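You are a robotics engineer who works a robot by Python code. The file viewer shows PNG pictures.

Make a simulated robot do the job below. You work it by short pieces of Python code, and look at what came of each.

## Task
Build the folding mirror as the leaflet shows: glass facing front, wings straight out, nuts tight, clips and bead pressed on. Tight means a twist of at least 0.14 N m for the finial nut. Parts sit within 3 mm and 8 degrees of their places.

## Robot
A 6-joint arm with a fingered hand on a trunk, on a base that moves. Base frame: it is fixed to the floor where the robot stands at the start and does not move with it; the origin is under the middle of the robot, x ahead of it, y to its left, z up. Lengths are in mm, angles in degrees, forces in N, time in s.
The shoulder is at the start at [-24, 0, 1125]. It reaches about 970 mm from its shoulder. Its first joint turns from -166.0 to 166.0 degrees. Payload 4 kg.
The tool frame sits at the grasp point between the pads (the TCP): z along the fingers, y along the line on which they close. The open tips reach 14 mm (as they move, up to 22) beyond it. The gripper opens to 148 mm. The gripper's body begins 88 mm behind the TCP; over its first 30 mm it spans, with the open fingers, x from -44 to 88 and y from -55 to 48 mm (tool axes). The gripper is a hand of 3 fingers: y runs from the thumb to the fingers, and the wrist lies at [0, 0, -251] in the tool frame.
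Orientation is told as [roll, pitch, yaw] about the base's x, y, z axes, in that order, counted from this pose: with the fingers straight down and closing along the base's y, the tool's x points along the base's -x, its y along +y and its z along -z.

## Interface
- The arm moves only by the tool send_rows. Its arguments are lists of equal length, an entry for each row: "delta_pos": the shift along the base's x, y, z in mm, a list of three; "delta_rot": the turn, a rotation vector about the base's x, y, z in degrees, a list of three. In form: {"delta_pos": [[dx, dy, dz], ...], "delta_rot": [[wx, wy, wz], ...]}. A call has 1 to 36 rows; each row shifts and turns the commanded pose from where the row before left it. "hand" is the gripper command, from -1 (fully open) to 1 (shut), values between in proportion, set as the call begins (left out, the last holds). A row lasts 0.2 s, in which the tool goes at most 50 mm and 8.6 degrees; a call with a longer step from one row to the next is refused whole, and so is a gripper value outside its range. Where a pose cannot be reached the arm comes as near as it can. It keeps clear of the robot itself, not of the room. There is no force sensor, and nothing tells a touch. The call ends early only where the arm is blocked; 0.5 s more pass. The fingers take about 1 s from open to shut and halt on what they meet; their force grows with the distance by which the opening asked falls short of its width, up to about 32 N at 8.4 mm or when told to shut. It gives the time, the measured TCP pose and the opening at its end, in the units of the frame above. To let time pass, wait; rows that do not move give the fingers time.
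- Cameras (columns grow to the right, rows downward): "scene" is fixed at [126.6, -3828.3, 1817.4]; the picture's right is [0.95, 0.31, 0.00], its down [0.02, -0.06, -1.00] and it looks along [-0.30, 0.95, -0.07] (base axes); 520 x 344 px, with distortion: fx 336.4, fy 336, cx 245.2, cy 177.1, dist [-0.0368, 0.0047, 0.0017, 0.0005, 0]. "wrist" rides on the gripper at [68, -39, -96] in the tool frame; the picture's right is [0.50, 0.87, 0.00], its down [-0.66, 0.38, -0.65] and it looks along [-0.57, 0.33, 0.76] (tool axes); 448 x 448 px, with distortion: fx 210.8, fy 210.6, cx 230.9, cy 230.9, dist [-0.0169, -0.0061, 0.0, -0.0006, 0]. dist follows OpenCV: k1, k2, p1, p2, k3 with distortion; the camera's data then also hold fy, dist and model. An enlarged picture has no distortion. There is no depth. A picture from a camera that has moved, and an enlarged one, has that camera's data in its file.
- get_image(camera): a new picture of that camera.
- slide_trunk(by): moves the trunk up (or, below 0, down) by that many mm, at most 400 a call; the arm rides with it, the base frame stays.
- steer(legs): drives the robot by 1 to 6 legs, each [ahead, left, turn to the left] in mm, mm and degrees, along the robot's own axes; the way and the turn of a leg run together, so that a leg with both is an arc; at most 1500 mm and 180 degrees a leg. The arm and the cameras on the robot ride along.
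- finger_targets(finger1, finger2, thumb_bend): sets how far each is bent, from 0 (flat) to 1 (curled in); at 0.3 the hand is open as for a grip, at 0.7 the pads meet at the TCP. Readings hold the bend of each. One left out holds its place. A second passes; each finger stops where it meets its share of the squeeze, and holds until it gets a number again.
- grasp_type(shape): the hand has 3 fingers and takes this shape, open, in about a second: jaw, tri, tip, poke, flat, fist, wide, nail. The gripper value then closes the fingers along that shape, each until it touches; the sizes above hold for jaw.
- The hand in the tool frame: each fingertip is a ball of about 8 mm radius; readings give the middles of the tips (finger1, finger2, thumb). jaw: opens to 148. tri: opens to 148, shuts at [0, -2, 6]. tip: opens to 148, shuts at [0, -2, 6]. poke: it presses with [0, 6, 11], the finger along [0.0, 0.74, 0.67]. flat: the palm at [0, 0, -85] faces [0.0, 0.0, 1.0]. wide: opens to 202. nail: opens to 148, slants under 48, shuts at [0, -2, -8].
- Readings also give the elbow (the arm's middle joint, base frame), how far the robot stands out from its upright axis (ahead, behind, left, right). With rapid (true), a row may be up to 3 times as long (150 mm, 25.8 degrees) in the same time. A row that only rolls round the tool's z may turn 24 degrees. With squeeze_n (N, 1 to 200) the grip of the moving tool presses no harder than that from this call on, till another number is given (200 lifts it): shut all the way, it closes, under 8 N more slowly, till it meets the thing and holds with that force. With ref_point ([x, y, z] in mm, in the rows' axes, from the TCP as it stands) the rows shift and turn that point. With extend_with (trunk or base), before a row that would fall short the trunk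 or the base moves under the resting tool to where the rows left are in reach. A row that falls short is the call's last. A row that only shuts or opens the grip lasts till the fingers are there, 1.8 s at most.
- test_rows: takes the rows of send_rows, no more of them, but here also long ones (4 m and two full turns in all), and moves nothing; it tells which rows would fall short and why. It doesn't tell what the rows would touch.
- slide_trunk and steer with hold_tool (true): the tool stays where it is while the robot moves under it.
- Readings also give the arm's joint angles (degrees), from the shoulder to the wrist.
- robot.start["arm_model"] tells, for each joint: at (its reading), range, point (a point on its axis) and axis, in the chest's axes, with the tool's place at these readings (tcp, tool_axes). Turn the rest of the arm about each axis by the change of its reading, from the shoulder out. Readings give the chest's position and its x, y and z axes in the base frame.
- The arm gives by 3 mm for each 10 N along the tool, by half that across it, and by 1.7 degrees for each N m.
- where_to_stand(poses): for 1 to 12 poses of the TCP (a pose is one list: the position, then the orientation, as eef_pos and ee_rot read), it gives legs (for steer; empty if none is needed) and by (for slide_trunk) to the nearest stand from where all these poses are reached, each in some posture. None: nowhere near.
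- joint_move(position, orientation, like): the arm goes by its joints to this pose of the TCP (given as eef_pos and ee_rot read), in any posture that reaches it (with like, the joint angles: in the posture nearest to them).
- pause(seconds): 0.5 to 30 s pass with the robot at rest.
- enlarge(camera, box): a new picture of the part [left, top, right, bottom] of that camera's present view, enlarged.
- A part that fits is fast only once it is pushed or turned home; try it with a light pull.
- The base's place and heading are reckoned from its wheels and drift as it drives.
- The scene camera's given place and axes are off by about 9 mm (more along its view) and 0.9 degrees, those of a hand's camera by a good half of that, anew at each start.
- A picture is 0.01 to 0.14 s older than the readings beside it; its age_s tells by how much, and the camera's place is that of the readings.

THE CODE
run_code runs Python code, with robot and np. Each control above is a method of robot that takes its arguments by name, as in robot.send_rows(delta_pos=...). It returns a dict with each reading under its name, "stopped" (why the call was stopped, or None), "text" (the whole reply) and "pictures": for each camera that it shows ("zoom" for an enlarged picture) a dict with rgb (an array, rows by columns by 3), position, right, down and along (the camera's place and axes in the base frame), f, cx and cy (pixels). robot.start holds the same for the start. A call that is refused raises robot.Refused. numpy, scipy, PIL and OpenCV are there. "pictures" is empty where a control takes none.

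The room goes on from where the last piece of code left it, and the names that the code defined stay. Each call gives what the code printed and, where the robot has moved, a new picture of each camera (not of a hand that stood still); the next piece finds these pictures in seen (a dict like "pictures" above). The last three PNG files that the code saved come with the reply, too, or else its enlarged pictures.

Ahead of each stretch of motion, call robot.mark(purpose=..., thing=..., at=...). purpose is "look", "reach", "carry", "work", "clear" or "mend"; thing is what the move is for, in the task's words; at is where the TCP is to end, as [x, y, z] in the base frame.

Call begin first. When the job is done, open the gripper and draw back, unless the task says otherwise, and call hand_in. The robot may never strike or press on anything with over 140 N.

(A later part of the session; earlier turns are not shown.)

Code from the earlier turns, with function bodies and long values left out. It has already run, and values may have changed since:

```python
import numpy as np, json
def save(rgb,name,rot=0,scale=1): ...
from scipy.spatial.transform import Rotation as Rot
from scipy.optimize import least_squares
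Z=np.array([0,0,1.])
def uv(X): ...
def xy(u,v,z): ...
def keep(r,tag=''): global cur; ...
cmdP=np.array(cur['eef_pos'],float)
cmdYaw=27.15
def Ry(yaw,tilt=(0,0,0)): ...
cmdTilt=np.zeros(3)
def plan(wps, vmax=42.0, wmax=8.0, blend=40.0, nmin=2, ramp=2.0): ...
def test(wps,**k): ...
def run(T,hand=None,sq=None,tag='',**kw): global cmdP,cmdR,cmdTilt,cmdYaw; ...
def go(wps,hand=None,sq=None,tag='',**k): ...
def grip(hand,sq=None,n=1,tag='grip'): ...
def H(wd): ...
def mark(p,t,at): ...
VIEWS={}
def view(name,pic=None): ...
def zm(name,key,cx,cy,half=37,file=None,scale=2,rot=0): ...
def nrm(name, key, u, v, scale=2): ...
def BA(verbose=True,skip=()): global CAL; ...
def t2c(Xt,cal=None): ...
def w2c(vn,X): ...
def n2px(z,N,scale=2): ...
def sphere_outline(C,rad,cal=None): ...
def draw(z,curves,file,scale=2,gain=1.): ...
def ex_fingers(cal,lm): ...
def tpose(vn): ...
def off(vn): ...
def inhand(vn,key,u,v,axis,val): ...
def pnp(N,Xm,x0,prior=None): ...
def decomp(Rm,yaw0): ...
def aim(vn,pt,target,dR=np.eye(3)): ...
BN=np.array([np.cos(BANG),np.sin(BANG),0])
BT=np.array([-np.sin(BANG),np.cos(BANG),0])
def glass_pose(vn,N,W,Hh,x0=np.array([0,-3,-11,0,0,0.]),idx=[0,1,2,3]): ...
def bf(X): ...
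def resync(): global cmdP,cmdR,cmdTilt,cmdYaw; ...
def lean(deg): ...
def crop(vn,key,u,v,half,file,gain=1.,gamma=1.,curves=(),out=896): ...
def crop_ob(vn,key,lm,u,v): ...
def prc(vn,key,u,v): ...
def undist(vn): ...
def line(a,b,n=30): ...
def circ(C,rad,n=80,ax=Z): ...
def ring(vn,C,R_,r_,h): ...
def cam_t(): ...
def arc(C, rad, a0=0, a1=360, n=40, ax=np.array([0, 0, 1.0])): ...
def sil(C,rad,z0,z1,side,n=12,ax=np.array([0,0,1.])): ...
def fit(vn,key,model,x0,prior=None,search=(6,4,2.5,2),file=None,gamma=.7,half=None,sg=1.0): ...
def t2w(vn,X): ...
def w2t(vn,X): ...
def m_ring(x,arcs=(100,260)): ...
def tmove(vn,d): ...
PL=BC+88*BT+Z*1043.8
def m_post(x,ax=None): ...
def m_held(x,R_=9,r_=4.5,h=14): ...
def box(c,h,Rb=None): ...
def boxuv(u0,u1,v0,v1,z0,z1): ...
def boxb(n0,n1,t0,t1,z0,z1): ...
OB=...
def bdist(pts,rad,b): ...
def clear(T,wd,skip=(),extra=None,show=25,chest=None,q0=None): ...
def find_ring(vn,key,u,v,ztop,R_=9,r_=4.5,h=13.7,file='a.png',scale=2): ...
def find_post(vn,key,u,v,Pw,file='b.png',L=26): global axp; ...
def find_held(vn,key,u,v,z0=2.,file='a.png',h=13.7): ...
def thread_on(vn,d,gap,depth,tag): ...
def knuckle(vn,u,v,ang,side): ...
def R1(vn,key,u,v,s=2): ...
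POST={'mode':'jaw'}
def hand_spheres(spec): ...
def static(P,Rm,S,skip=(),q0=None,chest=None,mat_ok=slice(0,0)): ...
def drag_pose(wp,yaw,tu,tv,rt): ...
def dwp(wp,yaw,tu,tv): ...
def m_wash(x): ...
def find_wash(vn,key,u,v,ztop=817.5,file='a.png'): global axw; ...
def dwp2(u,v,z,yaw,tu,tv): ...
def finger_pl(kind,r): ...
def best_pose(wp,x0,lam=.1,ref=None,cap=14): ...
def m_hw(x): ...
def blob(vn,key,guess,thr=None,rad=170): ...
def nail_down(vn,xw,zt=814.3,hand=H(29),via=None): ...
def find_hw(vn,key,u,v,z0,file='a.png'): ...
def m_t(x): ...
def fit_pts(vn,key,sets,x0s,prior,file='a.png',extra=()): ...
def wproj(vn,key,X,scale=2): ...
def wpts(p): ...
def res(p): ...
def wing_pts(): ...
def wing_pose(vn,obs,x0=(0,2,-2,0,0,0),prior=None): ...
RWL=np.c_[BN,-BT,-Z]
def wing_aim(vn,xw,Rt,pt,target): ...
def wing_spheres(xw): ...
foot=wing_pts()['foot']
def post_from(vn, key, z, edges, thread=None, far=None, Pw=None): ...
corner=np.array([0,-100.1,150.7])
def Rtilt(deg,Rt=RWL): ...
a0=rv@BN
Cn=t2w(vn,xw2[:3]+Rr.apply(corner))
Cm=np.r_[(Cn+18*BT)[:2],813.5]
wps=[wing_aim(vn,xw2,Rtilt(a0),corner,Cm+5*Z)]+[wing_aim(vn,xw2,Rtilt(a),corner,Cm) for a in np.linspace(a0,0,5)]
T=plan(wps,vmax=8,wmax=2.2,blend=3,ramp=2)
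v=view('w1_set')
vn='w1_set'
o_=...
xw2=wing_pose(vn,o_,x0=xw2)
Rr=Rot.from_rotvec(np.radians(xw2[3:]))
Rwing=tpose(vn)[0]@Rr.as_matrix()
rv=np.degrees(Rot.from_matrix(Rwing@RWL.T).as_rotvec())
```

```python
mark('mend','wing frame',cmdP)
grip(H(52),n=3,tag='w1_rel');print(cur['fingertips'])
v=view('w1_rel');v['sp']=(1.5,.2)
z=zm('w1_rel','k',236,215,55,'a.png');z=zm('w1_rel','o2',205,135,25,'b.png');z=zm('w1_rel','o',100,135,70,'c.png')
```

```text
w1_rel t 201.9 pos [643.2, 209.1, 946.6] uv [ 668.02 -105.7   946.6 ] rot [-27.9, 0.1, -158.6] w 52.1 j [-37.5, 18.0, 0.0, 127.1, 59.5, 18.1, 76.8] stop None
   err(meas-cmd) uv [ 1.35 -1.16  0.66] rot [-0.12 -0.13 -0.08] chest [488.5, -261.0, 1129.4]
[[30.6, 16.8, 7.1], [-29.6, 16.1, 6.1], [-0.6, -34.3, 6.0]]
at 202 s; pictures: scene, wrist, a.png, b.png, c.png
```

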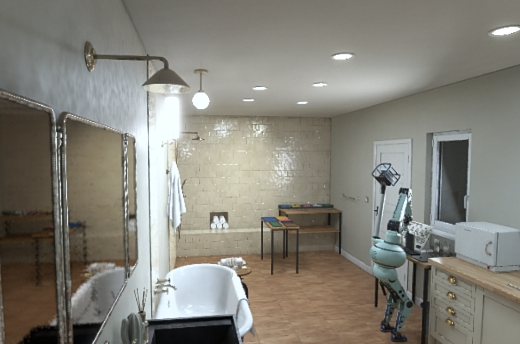

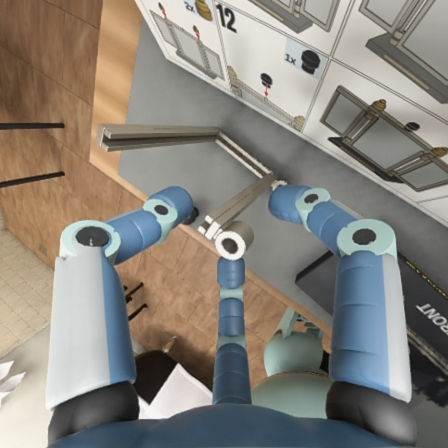

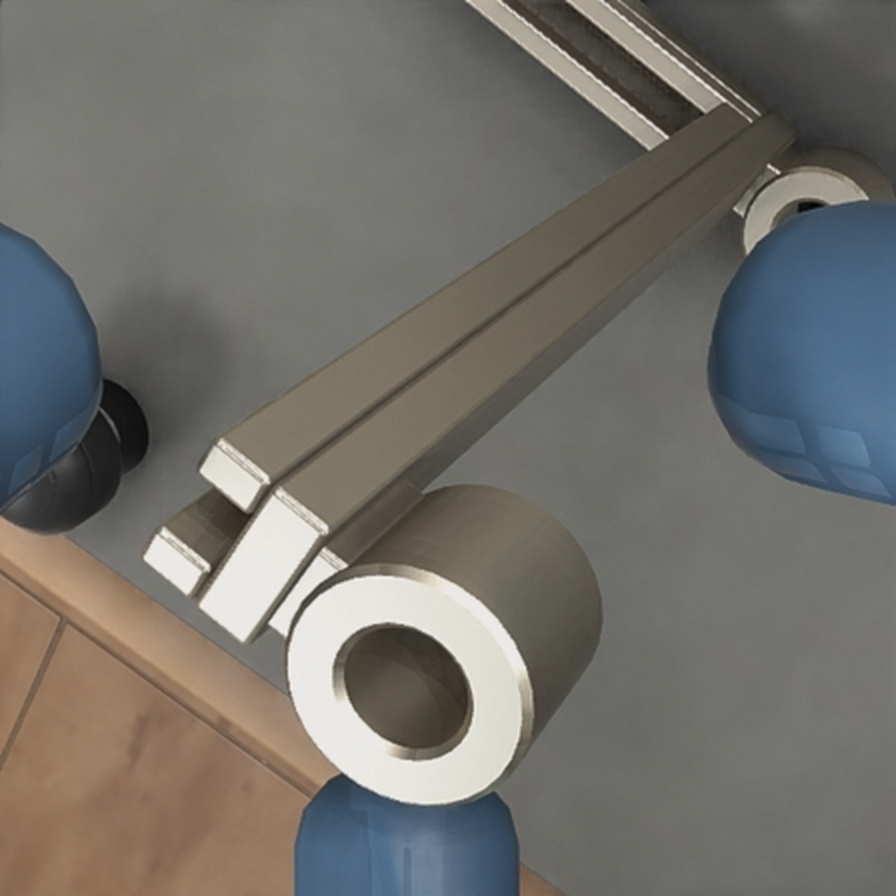

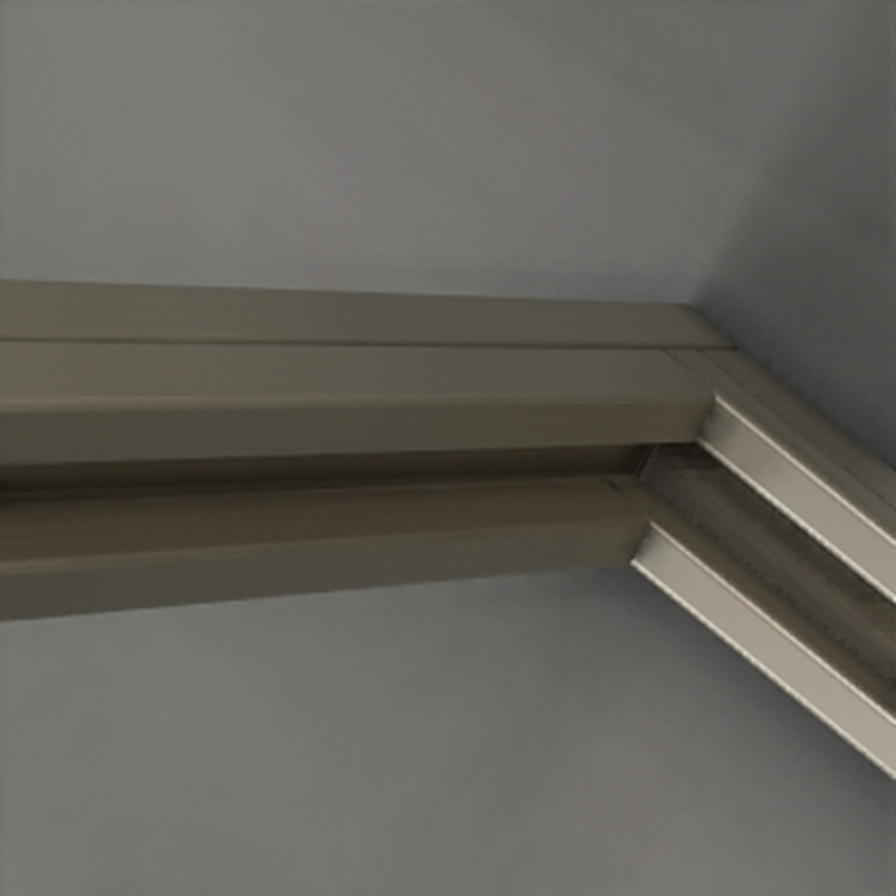

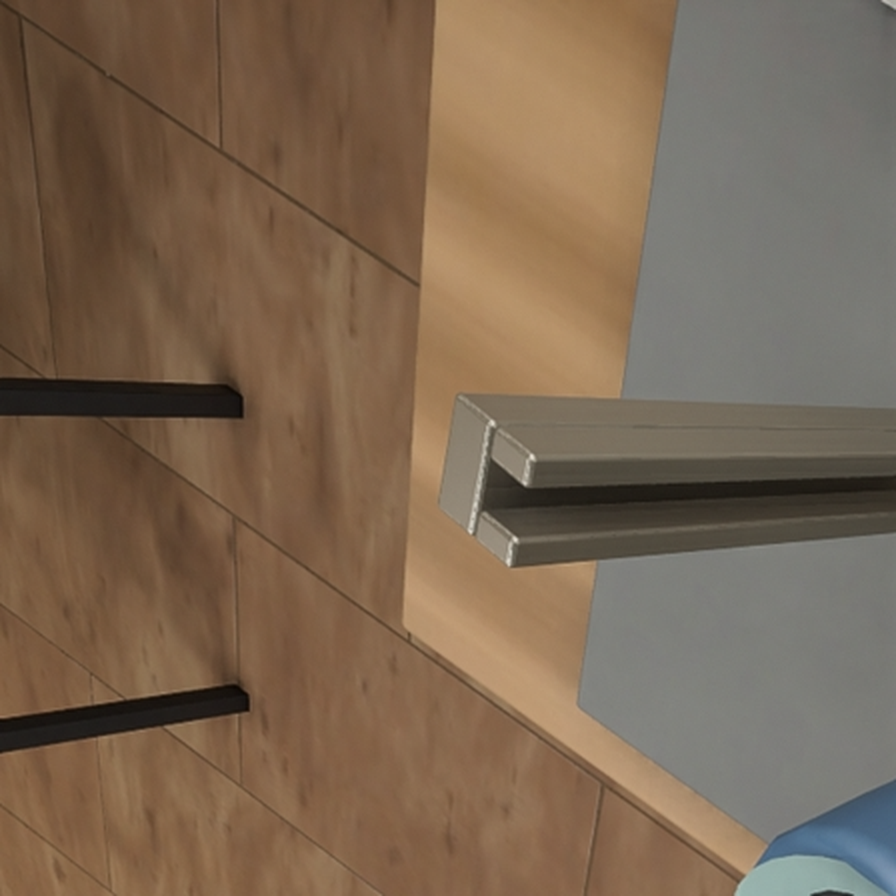

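```python
vn='w1_rel'
o_={'k':dict(top=(403,692),webP=(332,530),webM=(247,645),w1P=(277,483),lipP=(221,436),lipM=(142,558)),
    'o':dict(olP=(535,457),olM=(511,569),obP=(459,393),obM=(439,504)),'o2':dict(ob0P=(687,305),oP=(717,396),oM=(630,561))}
xw2=wing_pose(vn,o_,x0=xw2)
Rr=Rot.from_rotvec(np.radians(xw2[3:]))
Rwing=tpose(vn)[0]@Rr.as_matrix();rv=np.degrees(Rot.from_matrix(Rwing@RWL.T).as_rotvec());print('rot err',uv(rv))
Wtop=t2w(vn,xw2[:3]);print(uv(Wtop))
RW=Rot.from_rotvec([0,0,np.radians(rv[2])]).as_matrix()@RWL
def grip_pose(Wtop,RW,lam,yc,depth,up=0.,yaw0=-160):
    Rt=RW@Rot.from_rotvec([np.radians(-lam),0,0]).as_matrix()
    P=Wtop+RW@np.array([0,yc,depth])-Rt@np.array([0,0,6.])+up*Z
    y,t=decomp(Rt,yaw0);return (P,y,t)
OFF=xy(1.4,-.8,0)
w=grip_pose(Wtop-OFF,RW,10,-15.5,8,up=55);print(uv(w[0]),w[1:])
m=(cmdP+xy(0,0,48),cmdYaw,np.array(cmdTilt)*.85)
OB['wing1']=box(Wtop+RW@np.array([0,-6,75.]),[14,9,75.5],) if False else OB['wing1']
T=plan([m,w],vmax=25,wmax=7,blend=18);clear(T,52,skip=['wing1'],show=50);test([m,w],vmax=25,wmax=7,blend=18)
# fingers against the wing along the way
def wing_gap(T,spec,Wtop,RW):
    S=hand_spheres(spec);best=(99,)
    B=[(np.array([0,-15.2,75.]),np.array([5.9,4.8,75.])),(np.array([0,-95.3,75.]),np.array([5.9,4.8,75.])),(np.array([0,0,8.]),np.array([8.,8,8.]))]
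    for i,s in enumerate(T):
        p=(s[:3]+OFF+S[:,:3]@Ry(s[3],s[4:]).T-Wtop)@RW
        for j,(c,h) in enumerate(B):
            d=np.linalg.norm(np.maximum(np.abs(p-c)-h,0),axis=1)-S[:,3]
            if d.min()<best[0]: best=(round(d.min(),1),i,j,d.argmin())
    print('wing gap',best)
wing_gap(T,52,Wtop,RW)
```

```text
wing in tool [  5.19  -2.92 -17.81 -27.85  -0.37   0.43] sd [0.23 0.1  0.23 0.06 0.07 0.16] cost 10.1 foot [  3.99  67.49 115.43]
rot err [0.14 0.33 1.84]
[ 671.89 -111.03  963.64]
[ 672.2   -93.78 1016.55] (np.float64(-158.91172753471758), array([-9.33, -3.6 , -0.  ]))
clearance {'postL': (28.8, 0.0, 'body'), 'frame': (48.7, 0.0, 'body')} rows 9 | q min [-52.  13.   0.  96. -12.  18.  76.] max [-37.  25.   0. 127.  60.  64. 155.]
9 rows: every row is in reach
fingertips at the last pose, as now bent (base frame): [[678.0, 216.0, 1013.0], [623.0, 195.0, 1013.0], [632.0, 252.0, 1004.0]]
wing gap (np.float64(7.8), 0, 0, np.int64(43))
at 202 s; pictures: scene, wrist
```

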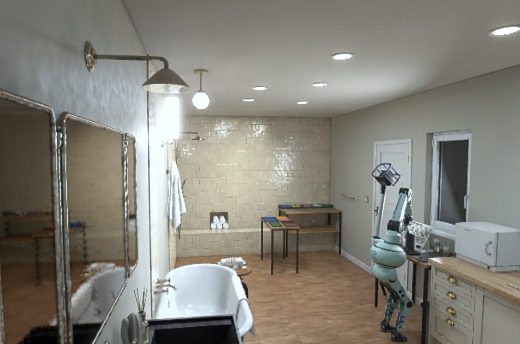

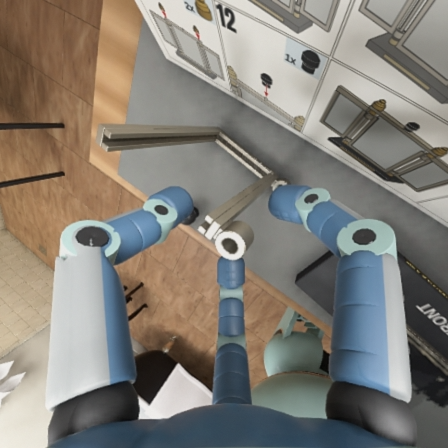

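```python
mark('mend','wing frame',w[0])
run(T,sq=16,tag='w1_hov2')
keep(robot.grasp_type(shape='wide'),'wide');print(cur['fingertips'],cur['bend'])
v=view('w1_hov2');v['sp']=(1.5,.2)
save(v['pic']['rgb'],'a.png',scale=2)
```

```text
w1_hov2 t 204.2 pos [644.3, 222.0, 1015.4] uv [ 674.86  -94.7  1015.4 ] rot [10.0, 0.1, -159.1] w 52.1 j [-52.1, 25.0, 0.0, 95.6, -12.6, 63.8, 155.1] stop None
   err(meas-cmd) uv [ 2.67 -0.93 -1.15] rot [ 0.04 -0.09 -0.19] chest [488.6, -260.8, 1129.4]
wide t 205.1 pos [644.1, 221.8, 1015.5] uv [ 674.59  -94.79 1015.5 ] rot [9.9, 0.1, -159.1] w 167.9 j [-52.1, 24.9, 0.0, 95.7, -12.5, 63.7, 155.0] stop None
[[94.2, 54.2, -10.8], [-93.7, 55.1, -11.0], [0.0, -102.2, -6.8]] [0.06, 0.06, 0.32]
at 205 s; pictures: scene, wrist, a.png
```

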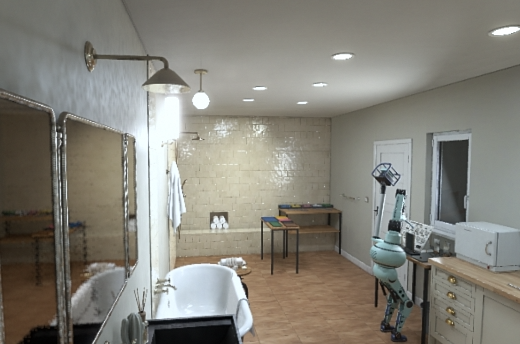

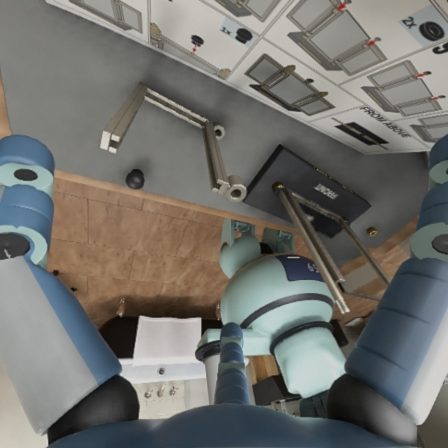

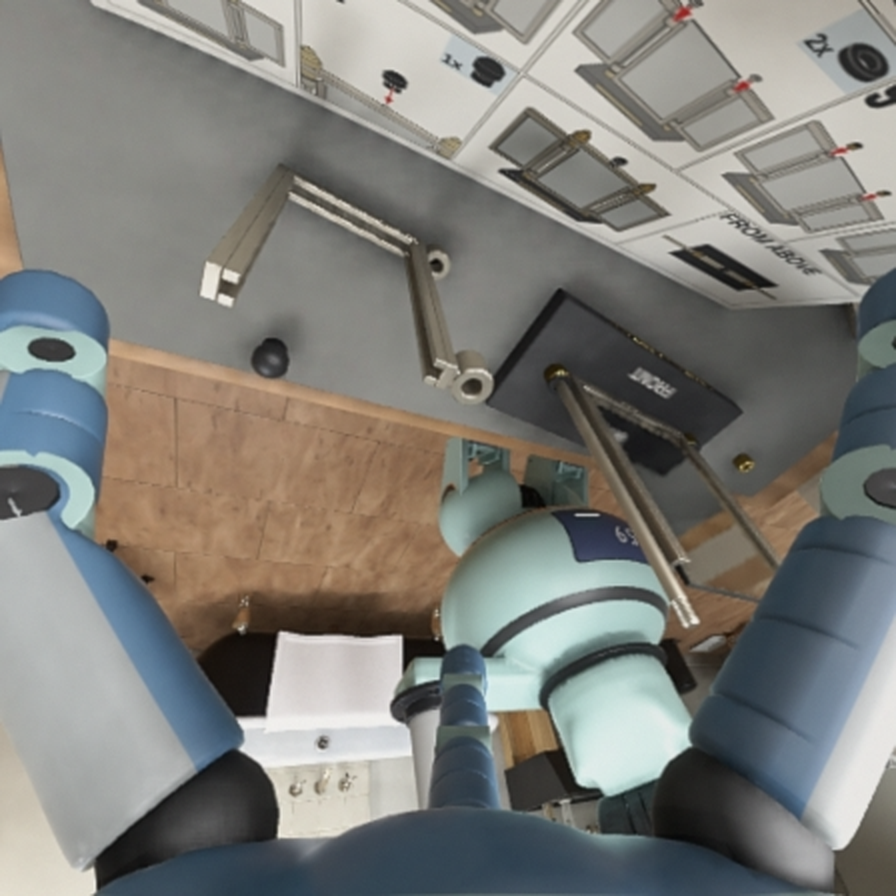

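```python
vn='w1_hov2'
def inh0(vn,u,v,axis,val):
    Rc,o=cam_t();d=Rc@np.r_[nrm(vn,None,u,v),1];return o+d*(val-o[axis])/d[axis]
for p in [(26,174),(8,245)]: print([inh0(vn,*p,0,x).round(1) for x in (10,12)])
for p in [(87,180),(58,236)]: print('jaw open',[inh0('w1_hov',*p,0,x).round(1) for x in (10,12)])
print(VIEWS['w1_hov']['tips'])
for p in [(175,214),(106,241)]: print('jaw 27',[inh0('w1_grip2',*p,0,x).round(1) for x in (10,12)])
z=zm(vn,'k',226,165,45,'a.png');z=zm(vn,'o',130,118,45,'b.png')
```

```text
[array([ 10. , -89.6, -29.9]), array([ 12. , -88.1, -32.1])]
[array([ 10. , -75.6, -58.9]), array([ 12. , -74.6, -60.2])]
jaw open [array([ 10. , -73.9, -19.8]), array([ 12. , -72.9, -22.3])]
jaw open [array([ 10. , -67.6, -50.8]), array([ 12. , -66.8, -52.3])]
[[ 69.1  39.4   5.5]
 [-69.9  40.3   6.4]
 [ -0.1 -80.6   5.1]]
jaw 27 [array([ 10. , -36.2, -18. ]), array([ 12. , -36.4, -20.5])]
jaw 27 [array([ 10. , -55.1, -46.6]), array([ 12. , -54.7, -48.2])]
at 205 s; pictures: a.png, b.png
```

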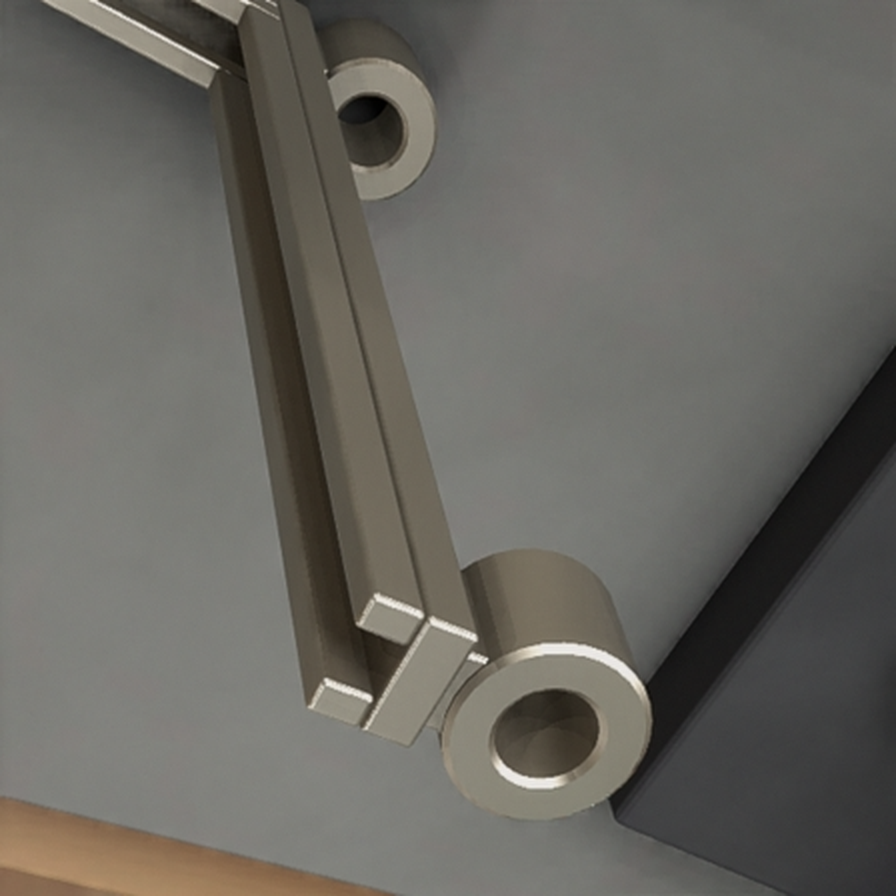

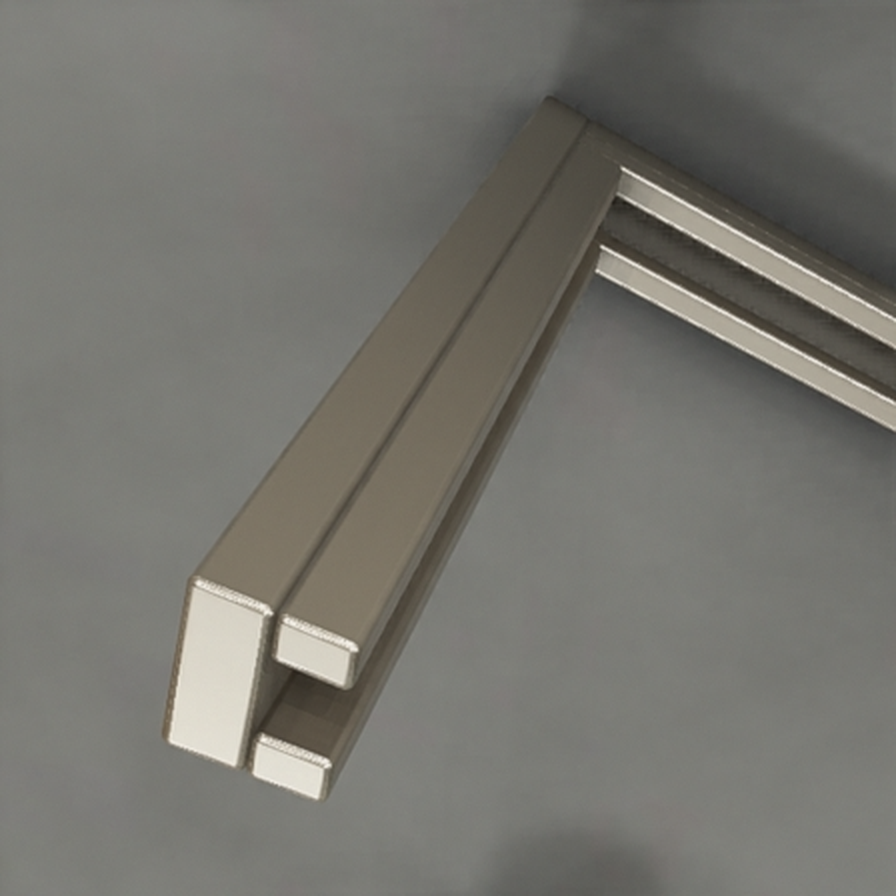

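```python
vn='w1_hov2'
o_={'k':dict(top=(546,739),bot=(369,132),webP=(478,636),webM=(411,746),w1P=(428,615),lipP=(375,592),lipM=(307,709)),
    'o':dict(olP=(361,643),olM=(325,802),obP=(191,574),obM=(163,741),ob0P=(549,95),oP=(623,165),oM=(595,271))}
xw2=wing_pose(vn,o_,x0=[0,10,55,10,0,0])
Rwing=tpose(vn)[0]@Rot.from_rotvec(np.radians(xw2[3:])).as_matrix();rv=np.degrees(Rot.from_matrix(Rwing@RWL.T).as_rotvec());print('rot err',uv(rv))
Wtop=t2w(vn,xw2[:3]);print(uv(Wtop));RW=Rot.from_rotvec([0,0,np.radians(rv[2])]).as_matrix()@RWL
# two-finger grip: tool x = wing +y, tool z = wing z, tool y = -wing x
RG=np.array([[0,-1,0],[1,0,0],[0,0,1.]])   # columns: tool axes in the wing frame
def grip2(Wtop,RW,depth=10,up=0.,yaw0=109,yp=36.):
    Rt=RW@RG;P=Wtop+RW@np.array([0,-45.55,depth])-Rt@np.array([0,yp,6.])+up*Z
    y,t=decomp(Rt,yaw0);return (P,y,t)
w=grip2(Wtop-OFF,RW,up=52);print(uv(w[0]),w[1:])
POST['mode']='jaw'
m=(xy(690,-80,1050),-100,np.zeros(3));m2=(xy(705,-72,1050),70,np.zeros(3))
T=plan([m,m2,w],wmax=8.5,blend=10);clear(T,140,skip=['wing1'],show=50);wing_gap(T,140,Wtop,RW);test([m,m2,w],wmax=8.5)
wg=grip2(Wtop-OFF,RW);Tg=np.array([np.r_[w[0],w[1],w[2]],np.r_[wg[0],wg[1],wg[2]]]);sp=[('jaw',78),('jaw',78),('jaw',25)]
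clear(Tg,sp,skip=['wing1'],show=50,q0=[-50,25,0,100,0,50,-120]);wing_gap(Tg,sp,Wtop,RW)
Tp=np.array([np.r_[grip2(PL+h*Z,RWL)[0],109.25,0,0,0] for h in (180,100,-4)]);clear(Tp,[('jaw',72),('jaw',72),('jaw',25)],skip=['wing1'],show=50,q0=[-50,0,0,100,0,50,-120])
```

```text
wing in tool [-2.26  6.83 54.29  9.81 -0.16  0.56] sd [0.15 0.07 0.22 0.05 0.06 0.09] cost 6.2 foot [ -2.54 -18.84 202.78]
rot err [-0.03 -0.03  1.18]
[ 669.93 -110.31  963.64]
[ 709.5   -68.38 1011.64] (np.float64(110.42676456624365), array([0., 0., 0.]))
clearance {'leaflet': (30.3, 35.0, 'finger')} rows 35 | q min [ -52.   21.    0.   93.  -12.   56. -121.] max [-48.  26.   0.  96.  -7.  64. 155.]
wing gap (np.float64(24.8), 0, 1, np.int64(44))
35 rows: every row is in reach
fingertips at the last pose, as now bent (base frame): [[647.0, 153.0, 1023.0], [581.0, 331.0, 1023.0], [767.0, 299.0, 1024.0]]
clearance {'leaflet': (48.0, 1.0, 'finger')} rows 1 | q min [ -48.   26.    0.   94.   -7.   49. -121.] max [ -48.   30.    0.   97.   -7.   56. -121.]
wing gap (np.float64(1.3), 1, 1, np.int64(27))
clearance {'glass': (0.8, 2.0, 'finger'), 'postL': (1.2, 2.0, 'finger'), 'frame': (12.3, 2.0, 'finger')} rows 2 | q min [ -44.   -0.    0.   95.   -7.   51. -127.] max [ -41.    9.    0.  115.   -5.   80. -127.]
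at 205 s; pictures: scene, wrist
```

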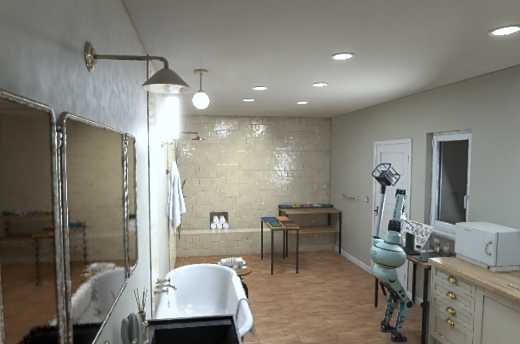

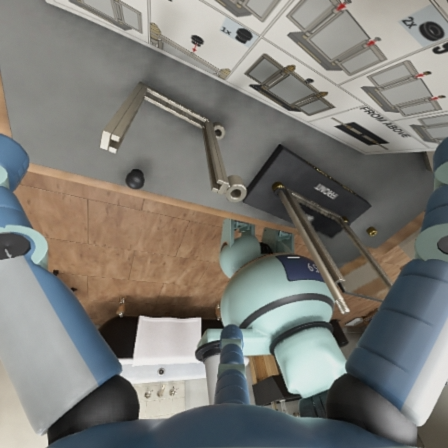

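```python
mark('mend','wing frame',w[0])
run(T,hand=1-2*145/202,tag='w1_hov3');print(cur['fingertips'],cur['bend'])
keep(robot.finger_targets(thumb_bend=.6),'thumb in');print(cur['fingertips'],cur['bend'])
v=view('w1_hov3');v['sp']=(1.5,.2)
save(v['pic']['rgb'],'a.png',scale=2)
```

```text
w1_hov3 t 212.8 pos [666.4, 261.7, 1012.0] uv [ 712.58  -69.36 1012.  ] rot [0.1, 0.2, 110.3] w 144.7 j [-48.0, 25.8, 0.0, 93.6, -6.9, 55.8, -121.4] stop None
   err(meas-cmd) uv [ 3.07 -0.99  0.36] rot [-0.22  0.02 -0.13] chest [488.5, -261.1, 1129.4]
[[70.5, 40.6, 6.5], [-70.1, 39.8, 6.4], [0.2, -79.6, 6.2]] [0.31, 0.31, 0.31]
thumb in t 214.1 pos [666.4, 261.6, 1011.8] uv [ 712.53  -69.45 1011.8 ] rot [0.1, 0.2, 110.2] w 93.4 j [-48.0, 25.8, 0.0, 93.7, -6.9, 55.8, -121.3] stop None
[[70.5, 40.6, 6.5], [-70.1, 39.8, 6.4], [-0.7, -42.6, 12.9]] [0.31, 0.31, 0.36]
at 214 s; pictures: scene, wrist, a.png
```

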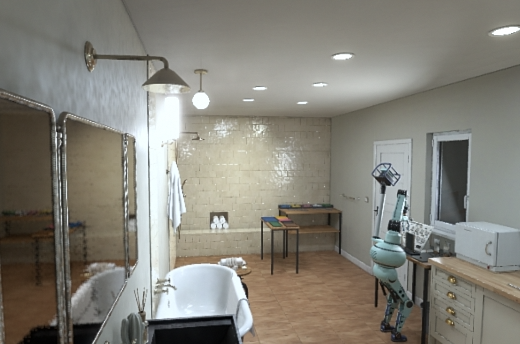

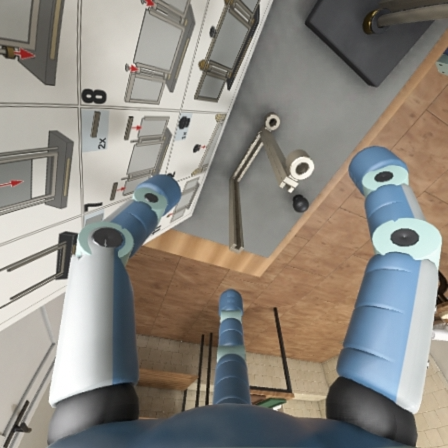

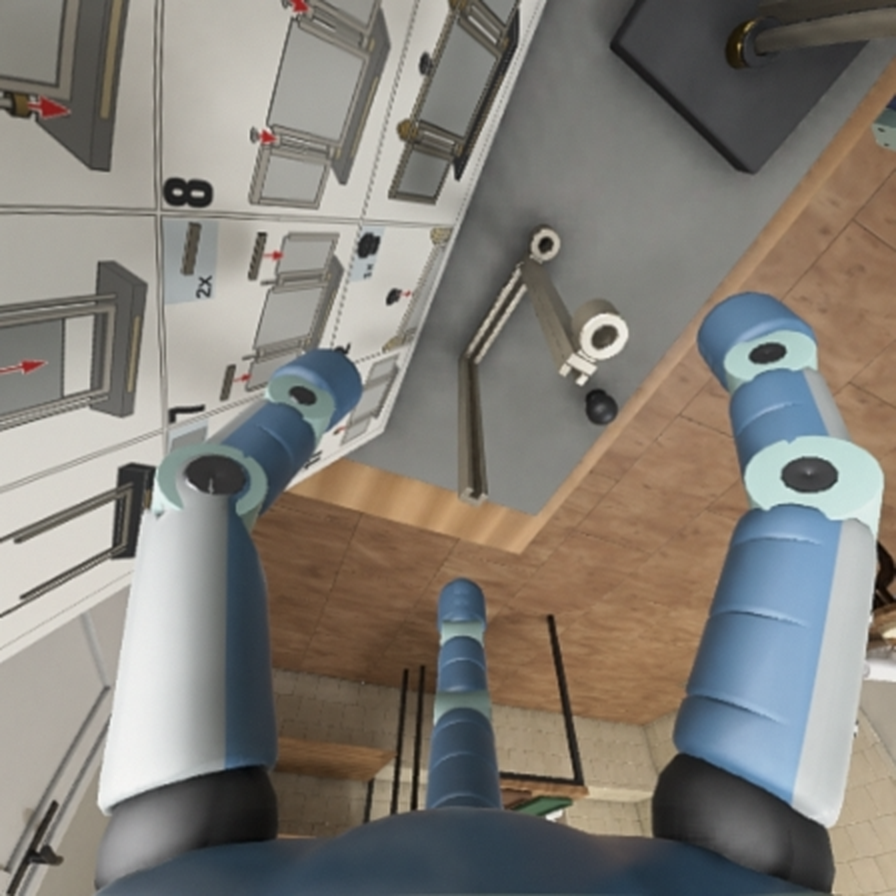

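```python
vn='w1_hov3'
z=zm(vn,'k',286,154,45,'a.png');z=zm(vn,'o',240,212,45,'b.png')
```

```text
at 214 s; pictures: a.png, b.png
```

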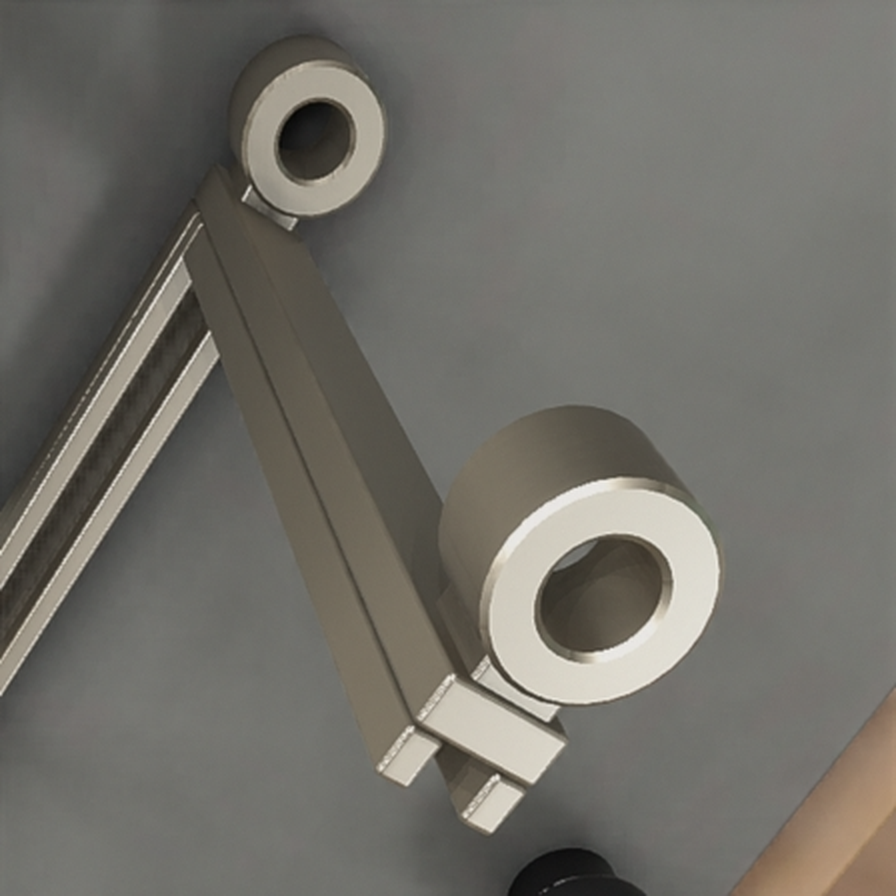

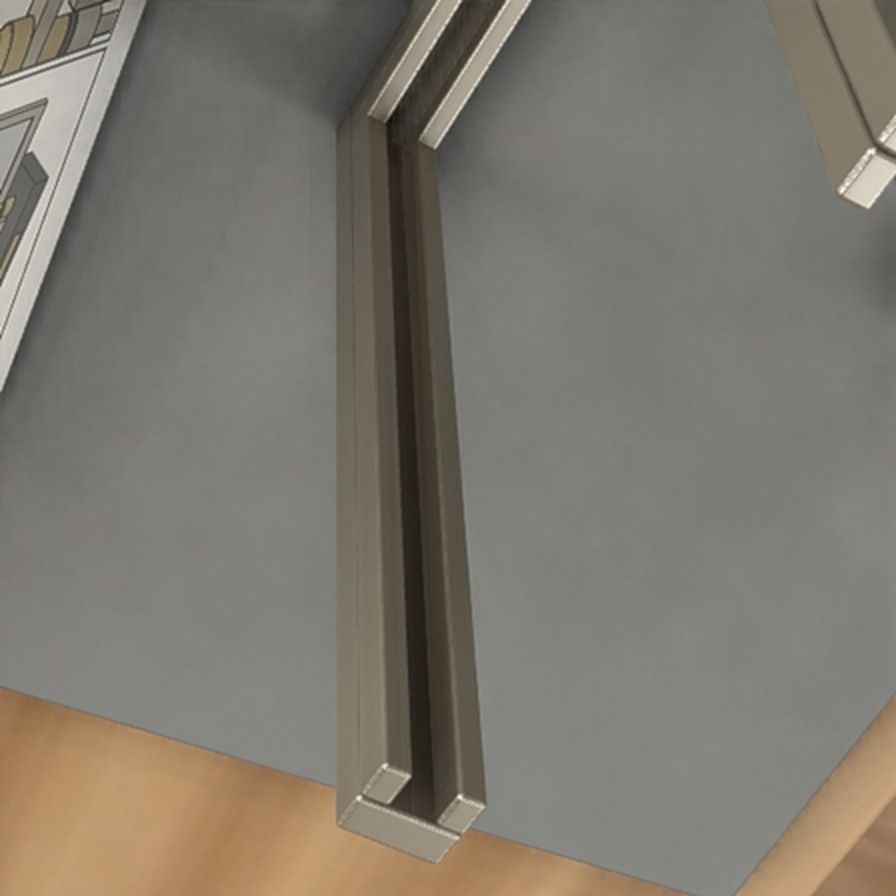

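```python
def wing_pose(vn,obs,x0=(0,2,-2,0,0,0),prior=None):
    M=wing_pts()
    def f(x):
        Rr=Rot.from_rotvec(np.radians(x[3:]));r=[]
        for key,d in obs.items():
            z=VIEWS[vn]['zs'][key]
            for k,px in d.items(): r+=list((n2px(z,t2c(x[:3]+Rr.apply(M[k])),2)[0]-px)/(1 if k in('top','bot') else 2.5))
        return np.r_[r,prior(x) if prior else []]
    s=least_squares(f,np.array(x0,float),loss='soft_l1');x=s.x;Rr=Rot.from_rotvec(np.radians(x[3:]));sd=np.sqrt(np.diag(np.linalg.inv(s.jac.T@s.jac)))
    print('wing in tool',x[:3],'rot vs grip',np.degrees(Rot.from_matrix(Rr.as_matrix()@RG).as_rotvec()),'sd',sd,'cost',round(s.cost,1),'foot',x[:3]+Rr.apply(M['foot']),'outer',x[:3]+Rr.apply([0,-100.1,0]));return x
RG=np.array([[0,-1,0],[1,0,0],[0,0,1.]])
o_={'k':dict(top=(604,598),bot=(316,142),webP=(453,674),webM=(570,741),w1P=(415,722),lipP=(376,770),lipM=(490,836)),
    'o':dict(olP=(386,762),olM=(487,804),obP=(337,825),obM=(440,866),oP=(367,114),oM=(436,148))}
xw2=wing_pose(vn,o_,x0=[45,36,48,0,0,-90])
Rwing=tpose(vn)[0]@Rot.from_rotvec(np.radians(xw2[3:])).as_matrix();rv=np.degrees(Rot.from_matrix(Rwing@RWL.T).as_rotvec());print('rot err',uv(rv),uv(t2w(vn,xw2[:3])))
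```

```text
wing in tool [43.39 36.19 47.8 ] rot vs grip [ 0.02 -0.21 -0.21] sd [0.1  0.17 0.28 0.06 0.07 0.1 ] cost 2.5 foot [ 42.84  36.14 198.5 ] outer [-56.71  36.56  47.44]
rot err [-0.05  0.03  1.22] [ 670.93 -108.7   964.03]
at 214 s; pictures: none, as the robot has not moved
```

```python
p=tmove(vn,[-2.15,.3,49.2])
mark('mend','wing frame',p)
go([(np.r_[p[:2],p[2]+25],None),(p,None)],vmax=14,ramp=2,tag='w1_down3');print(cur['fingertips'],cur['bend'])
v=view('w1_down3');v['sp']=(1.5,.2);vn='w1_down3'
def wing_zooms(vn,xw,keys='kbo',files='abc'):
    Rr=Rot.from_rotvec(np.radians(xw[3:]));p=VIEWS[vn]['pic']
    for k,f in zip(keys,files):
        pt,h={'k':([0,-5,3],40),'b':([0,0,150],25),'o':([0,-95,0],30),'c':([0,-95,140],25)}[k]
        n=t2c(xw[:3]+Rr.apply(pt))[0]*p['f']+[p['cx'],p['cy']];n=np.clip(n,h,447-h);zm(vn,k,n[0],n[1],h,f+'.png')
xg=np.r_[45.5,36,-1.5,0,0,-90];wing_zooms(vn,xg)
```

```text
w1_down3 t 215.8 pos [665.0, 261.8, 961.4] uv [711.37 -68.64 961.4 ] rot [0.1, 0.2, 110.1] w 80.4 j [-47.7, 29.9, 0.0, 95.9, -7.5, 49.6, -120.7] stop None
   err(meas-cmd) uv [ 1.99 -2.21 -1.03] rot [-0.22  0.02 -0.33] chest [488.5, -261.1, 1129.4]
[[70.5, 40.6, 6.5], [-70.1, 39.8, 6.4], [0.4, -24.7, 6.0]] [0.31, 0.31, 0.6]
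at 216 s; pictures: scene, wrist, a.png, b.png, c.png
```

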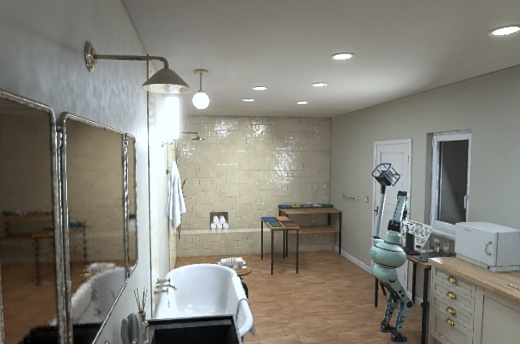

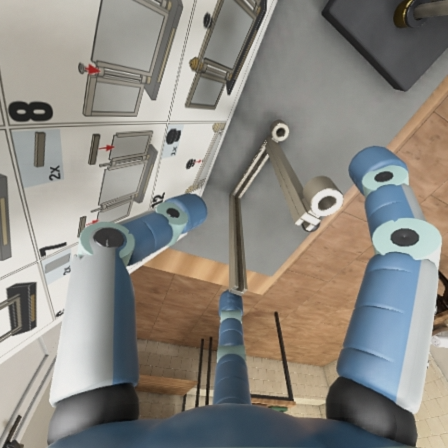

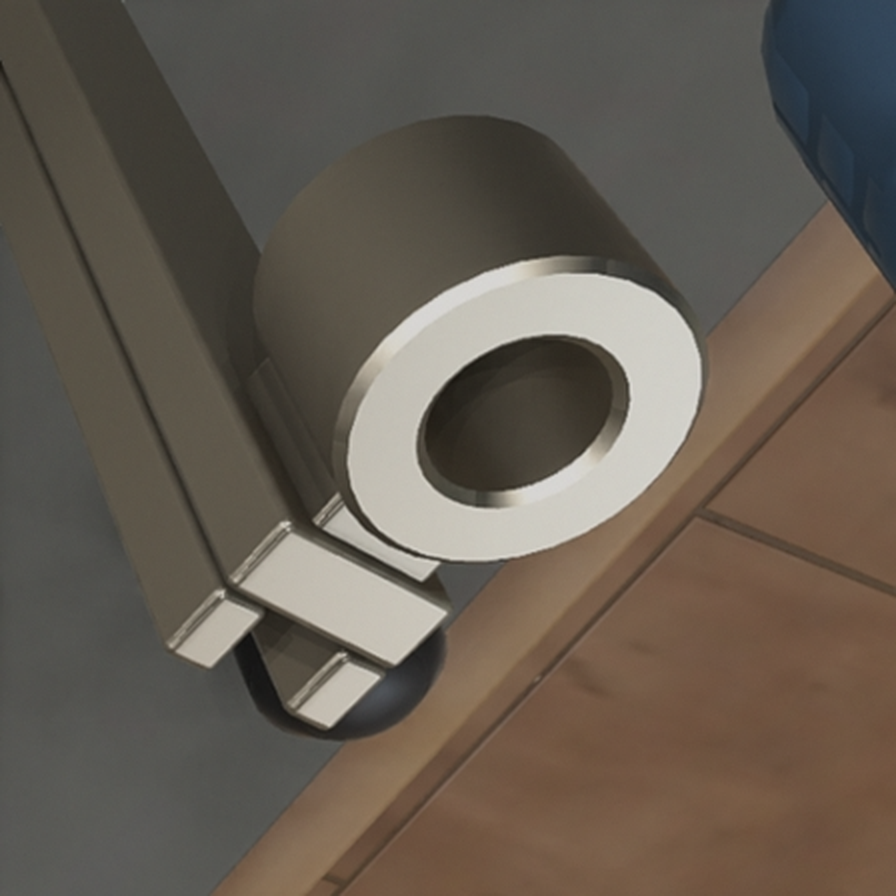

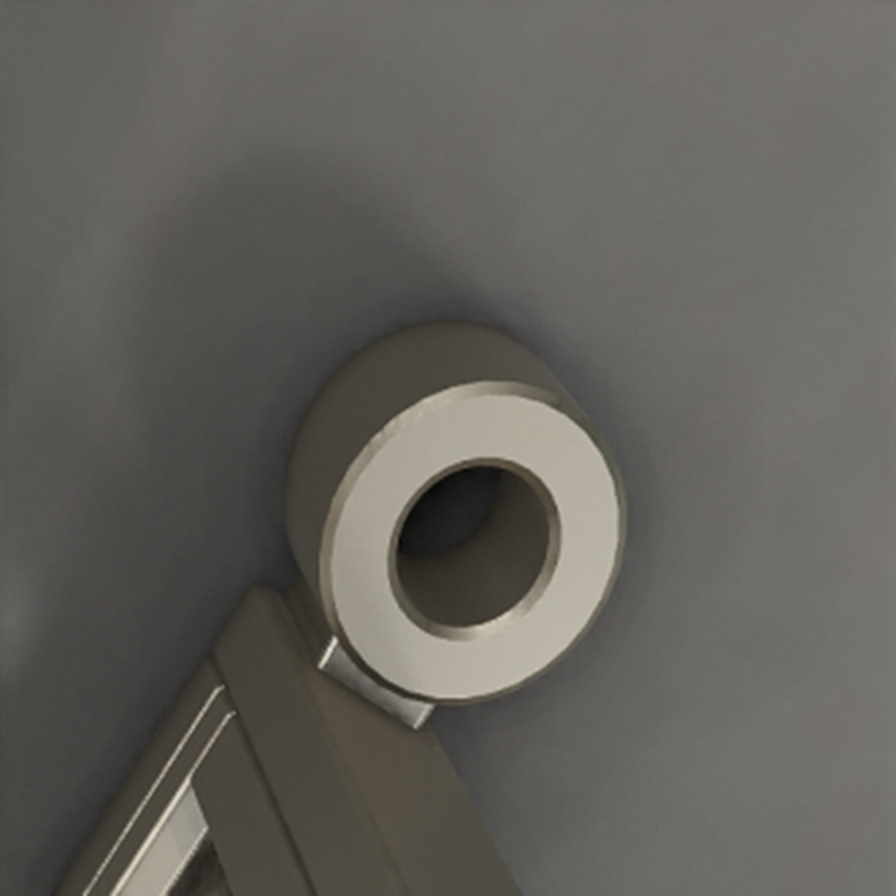

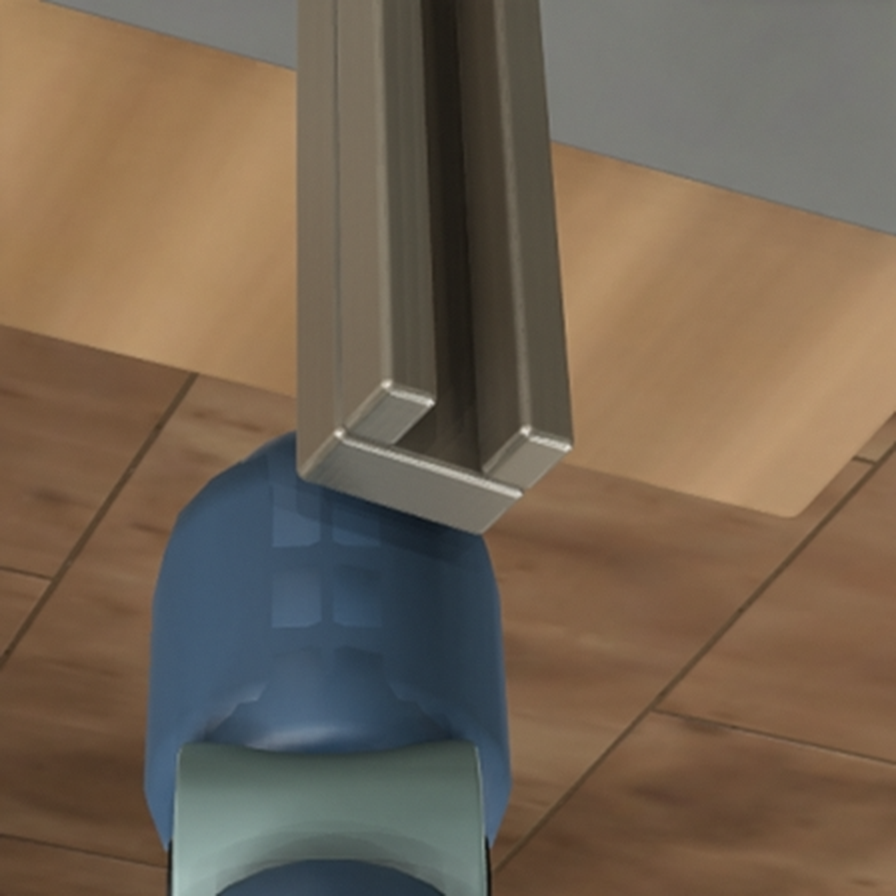

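```python
o_={'k':dict(top=(524,421),webP=(290,519),webM=(452,609),w1P=(228,582),lipP=(165,645),lipM=(331,733)),'b':dict(bot=(474,549)),
    'o':dict(olP=(388,378),olM=(575,445),obP=(297,474),obM=(486,536))}
xw2=wing_pose(vn,o_,x0=xg)
```

```text
wing in tool [45.32 35.3  -1.64] rot vs grip [ 0.08 -0.25 -0.17] sd [0.09 0.13 0.13 0.04 0.06 0.07] cost 7.1 foot [ 44.67  35.09 149.06] outer [-54.78  35.6   -2.08]
at 216 s; pictures: none, as the robot has not moved
```

```python
keep(robot.finger_targets(finger1=.41,finger2=.41),'w1_grip3');print(cur['fingertips'],cur['bend'])
v=view('w1_grip3');v['sp']=(1.5,.2);vn='w1_grip3';wing_zooms(vn,xg)
```

```text
w1_grip3 t 217.1 pos [665.0, 261.9, 961.0] uv [711.42 -68.55 961.  ] rot [0.0, 0.2, 110.2] w 68.8 j [-47.7, 29.9, 0.0, 95.9, -7.5, 49.5, -120.7] stop None
[[59.3, 32.8, 5.8], [-62.5, 35.3, 6.6], [-0.3, -25.9, 6.2]] [0.38, 0.36, 0.6]
at 217 s; pictures: scene, wrist, a.png, b.png, c.png
```

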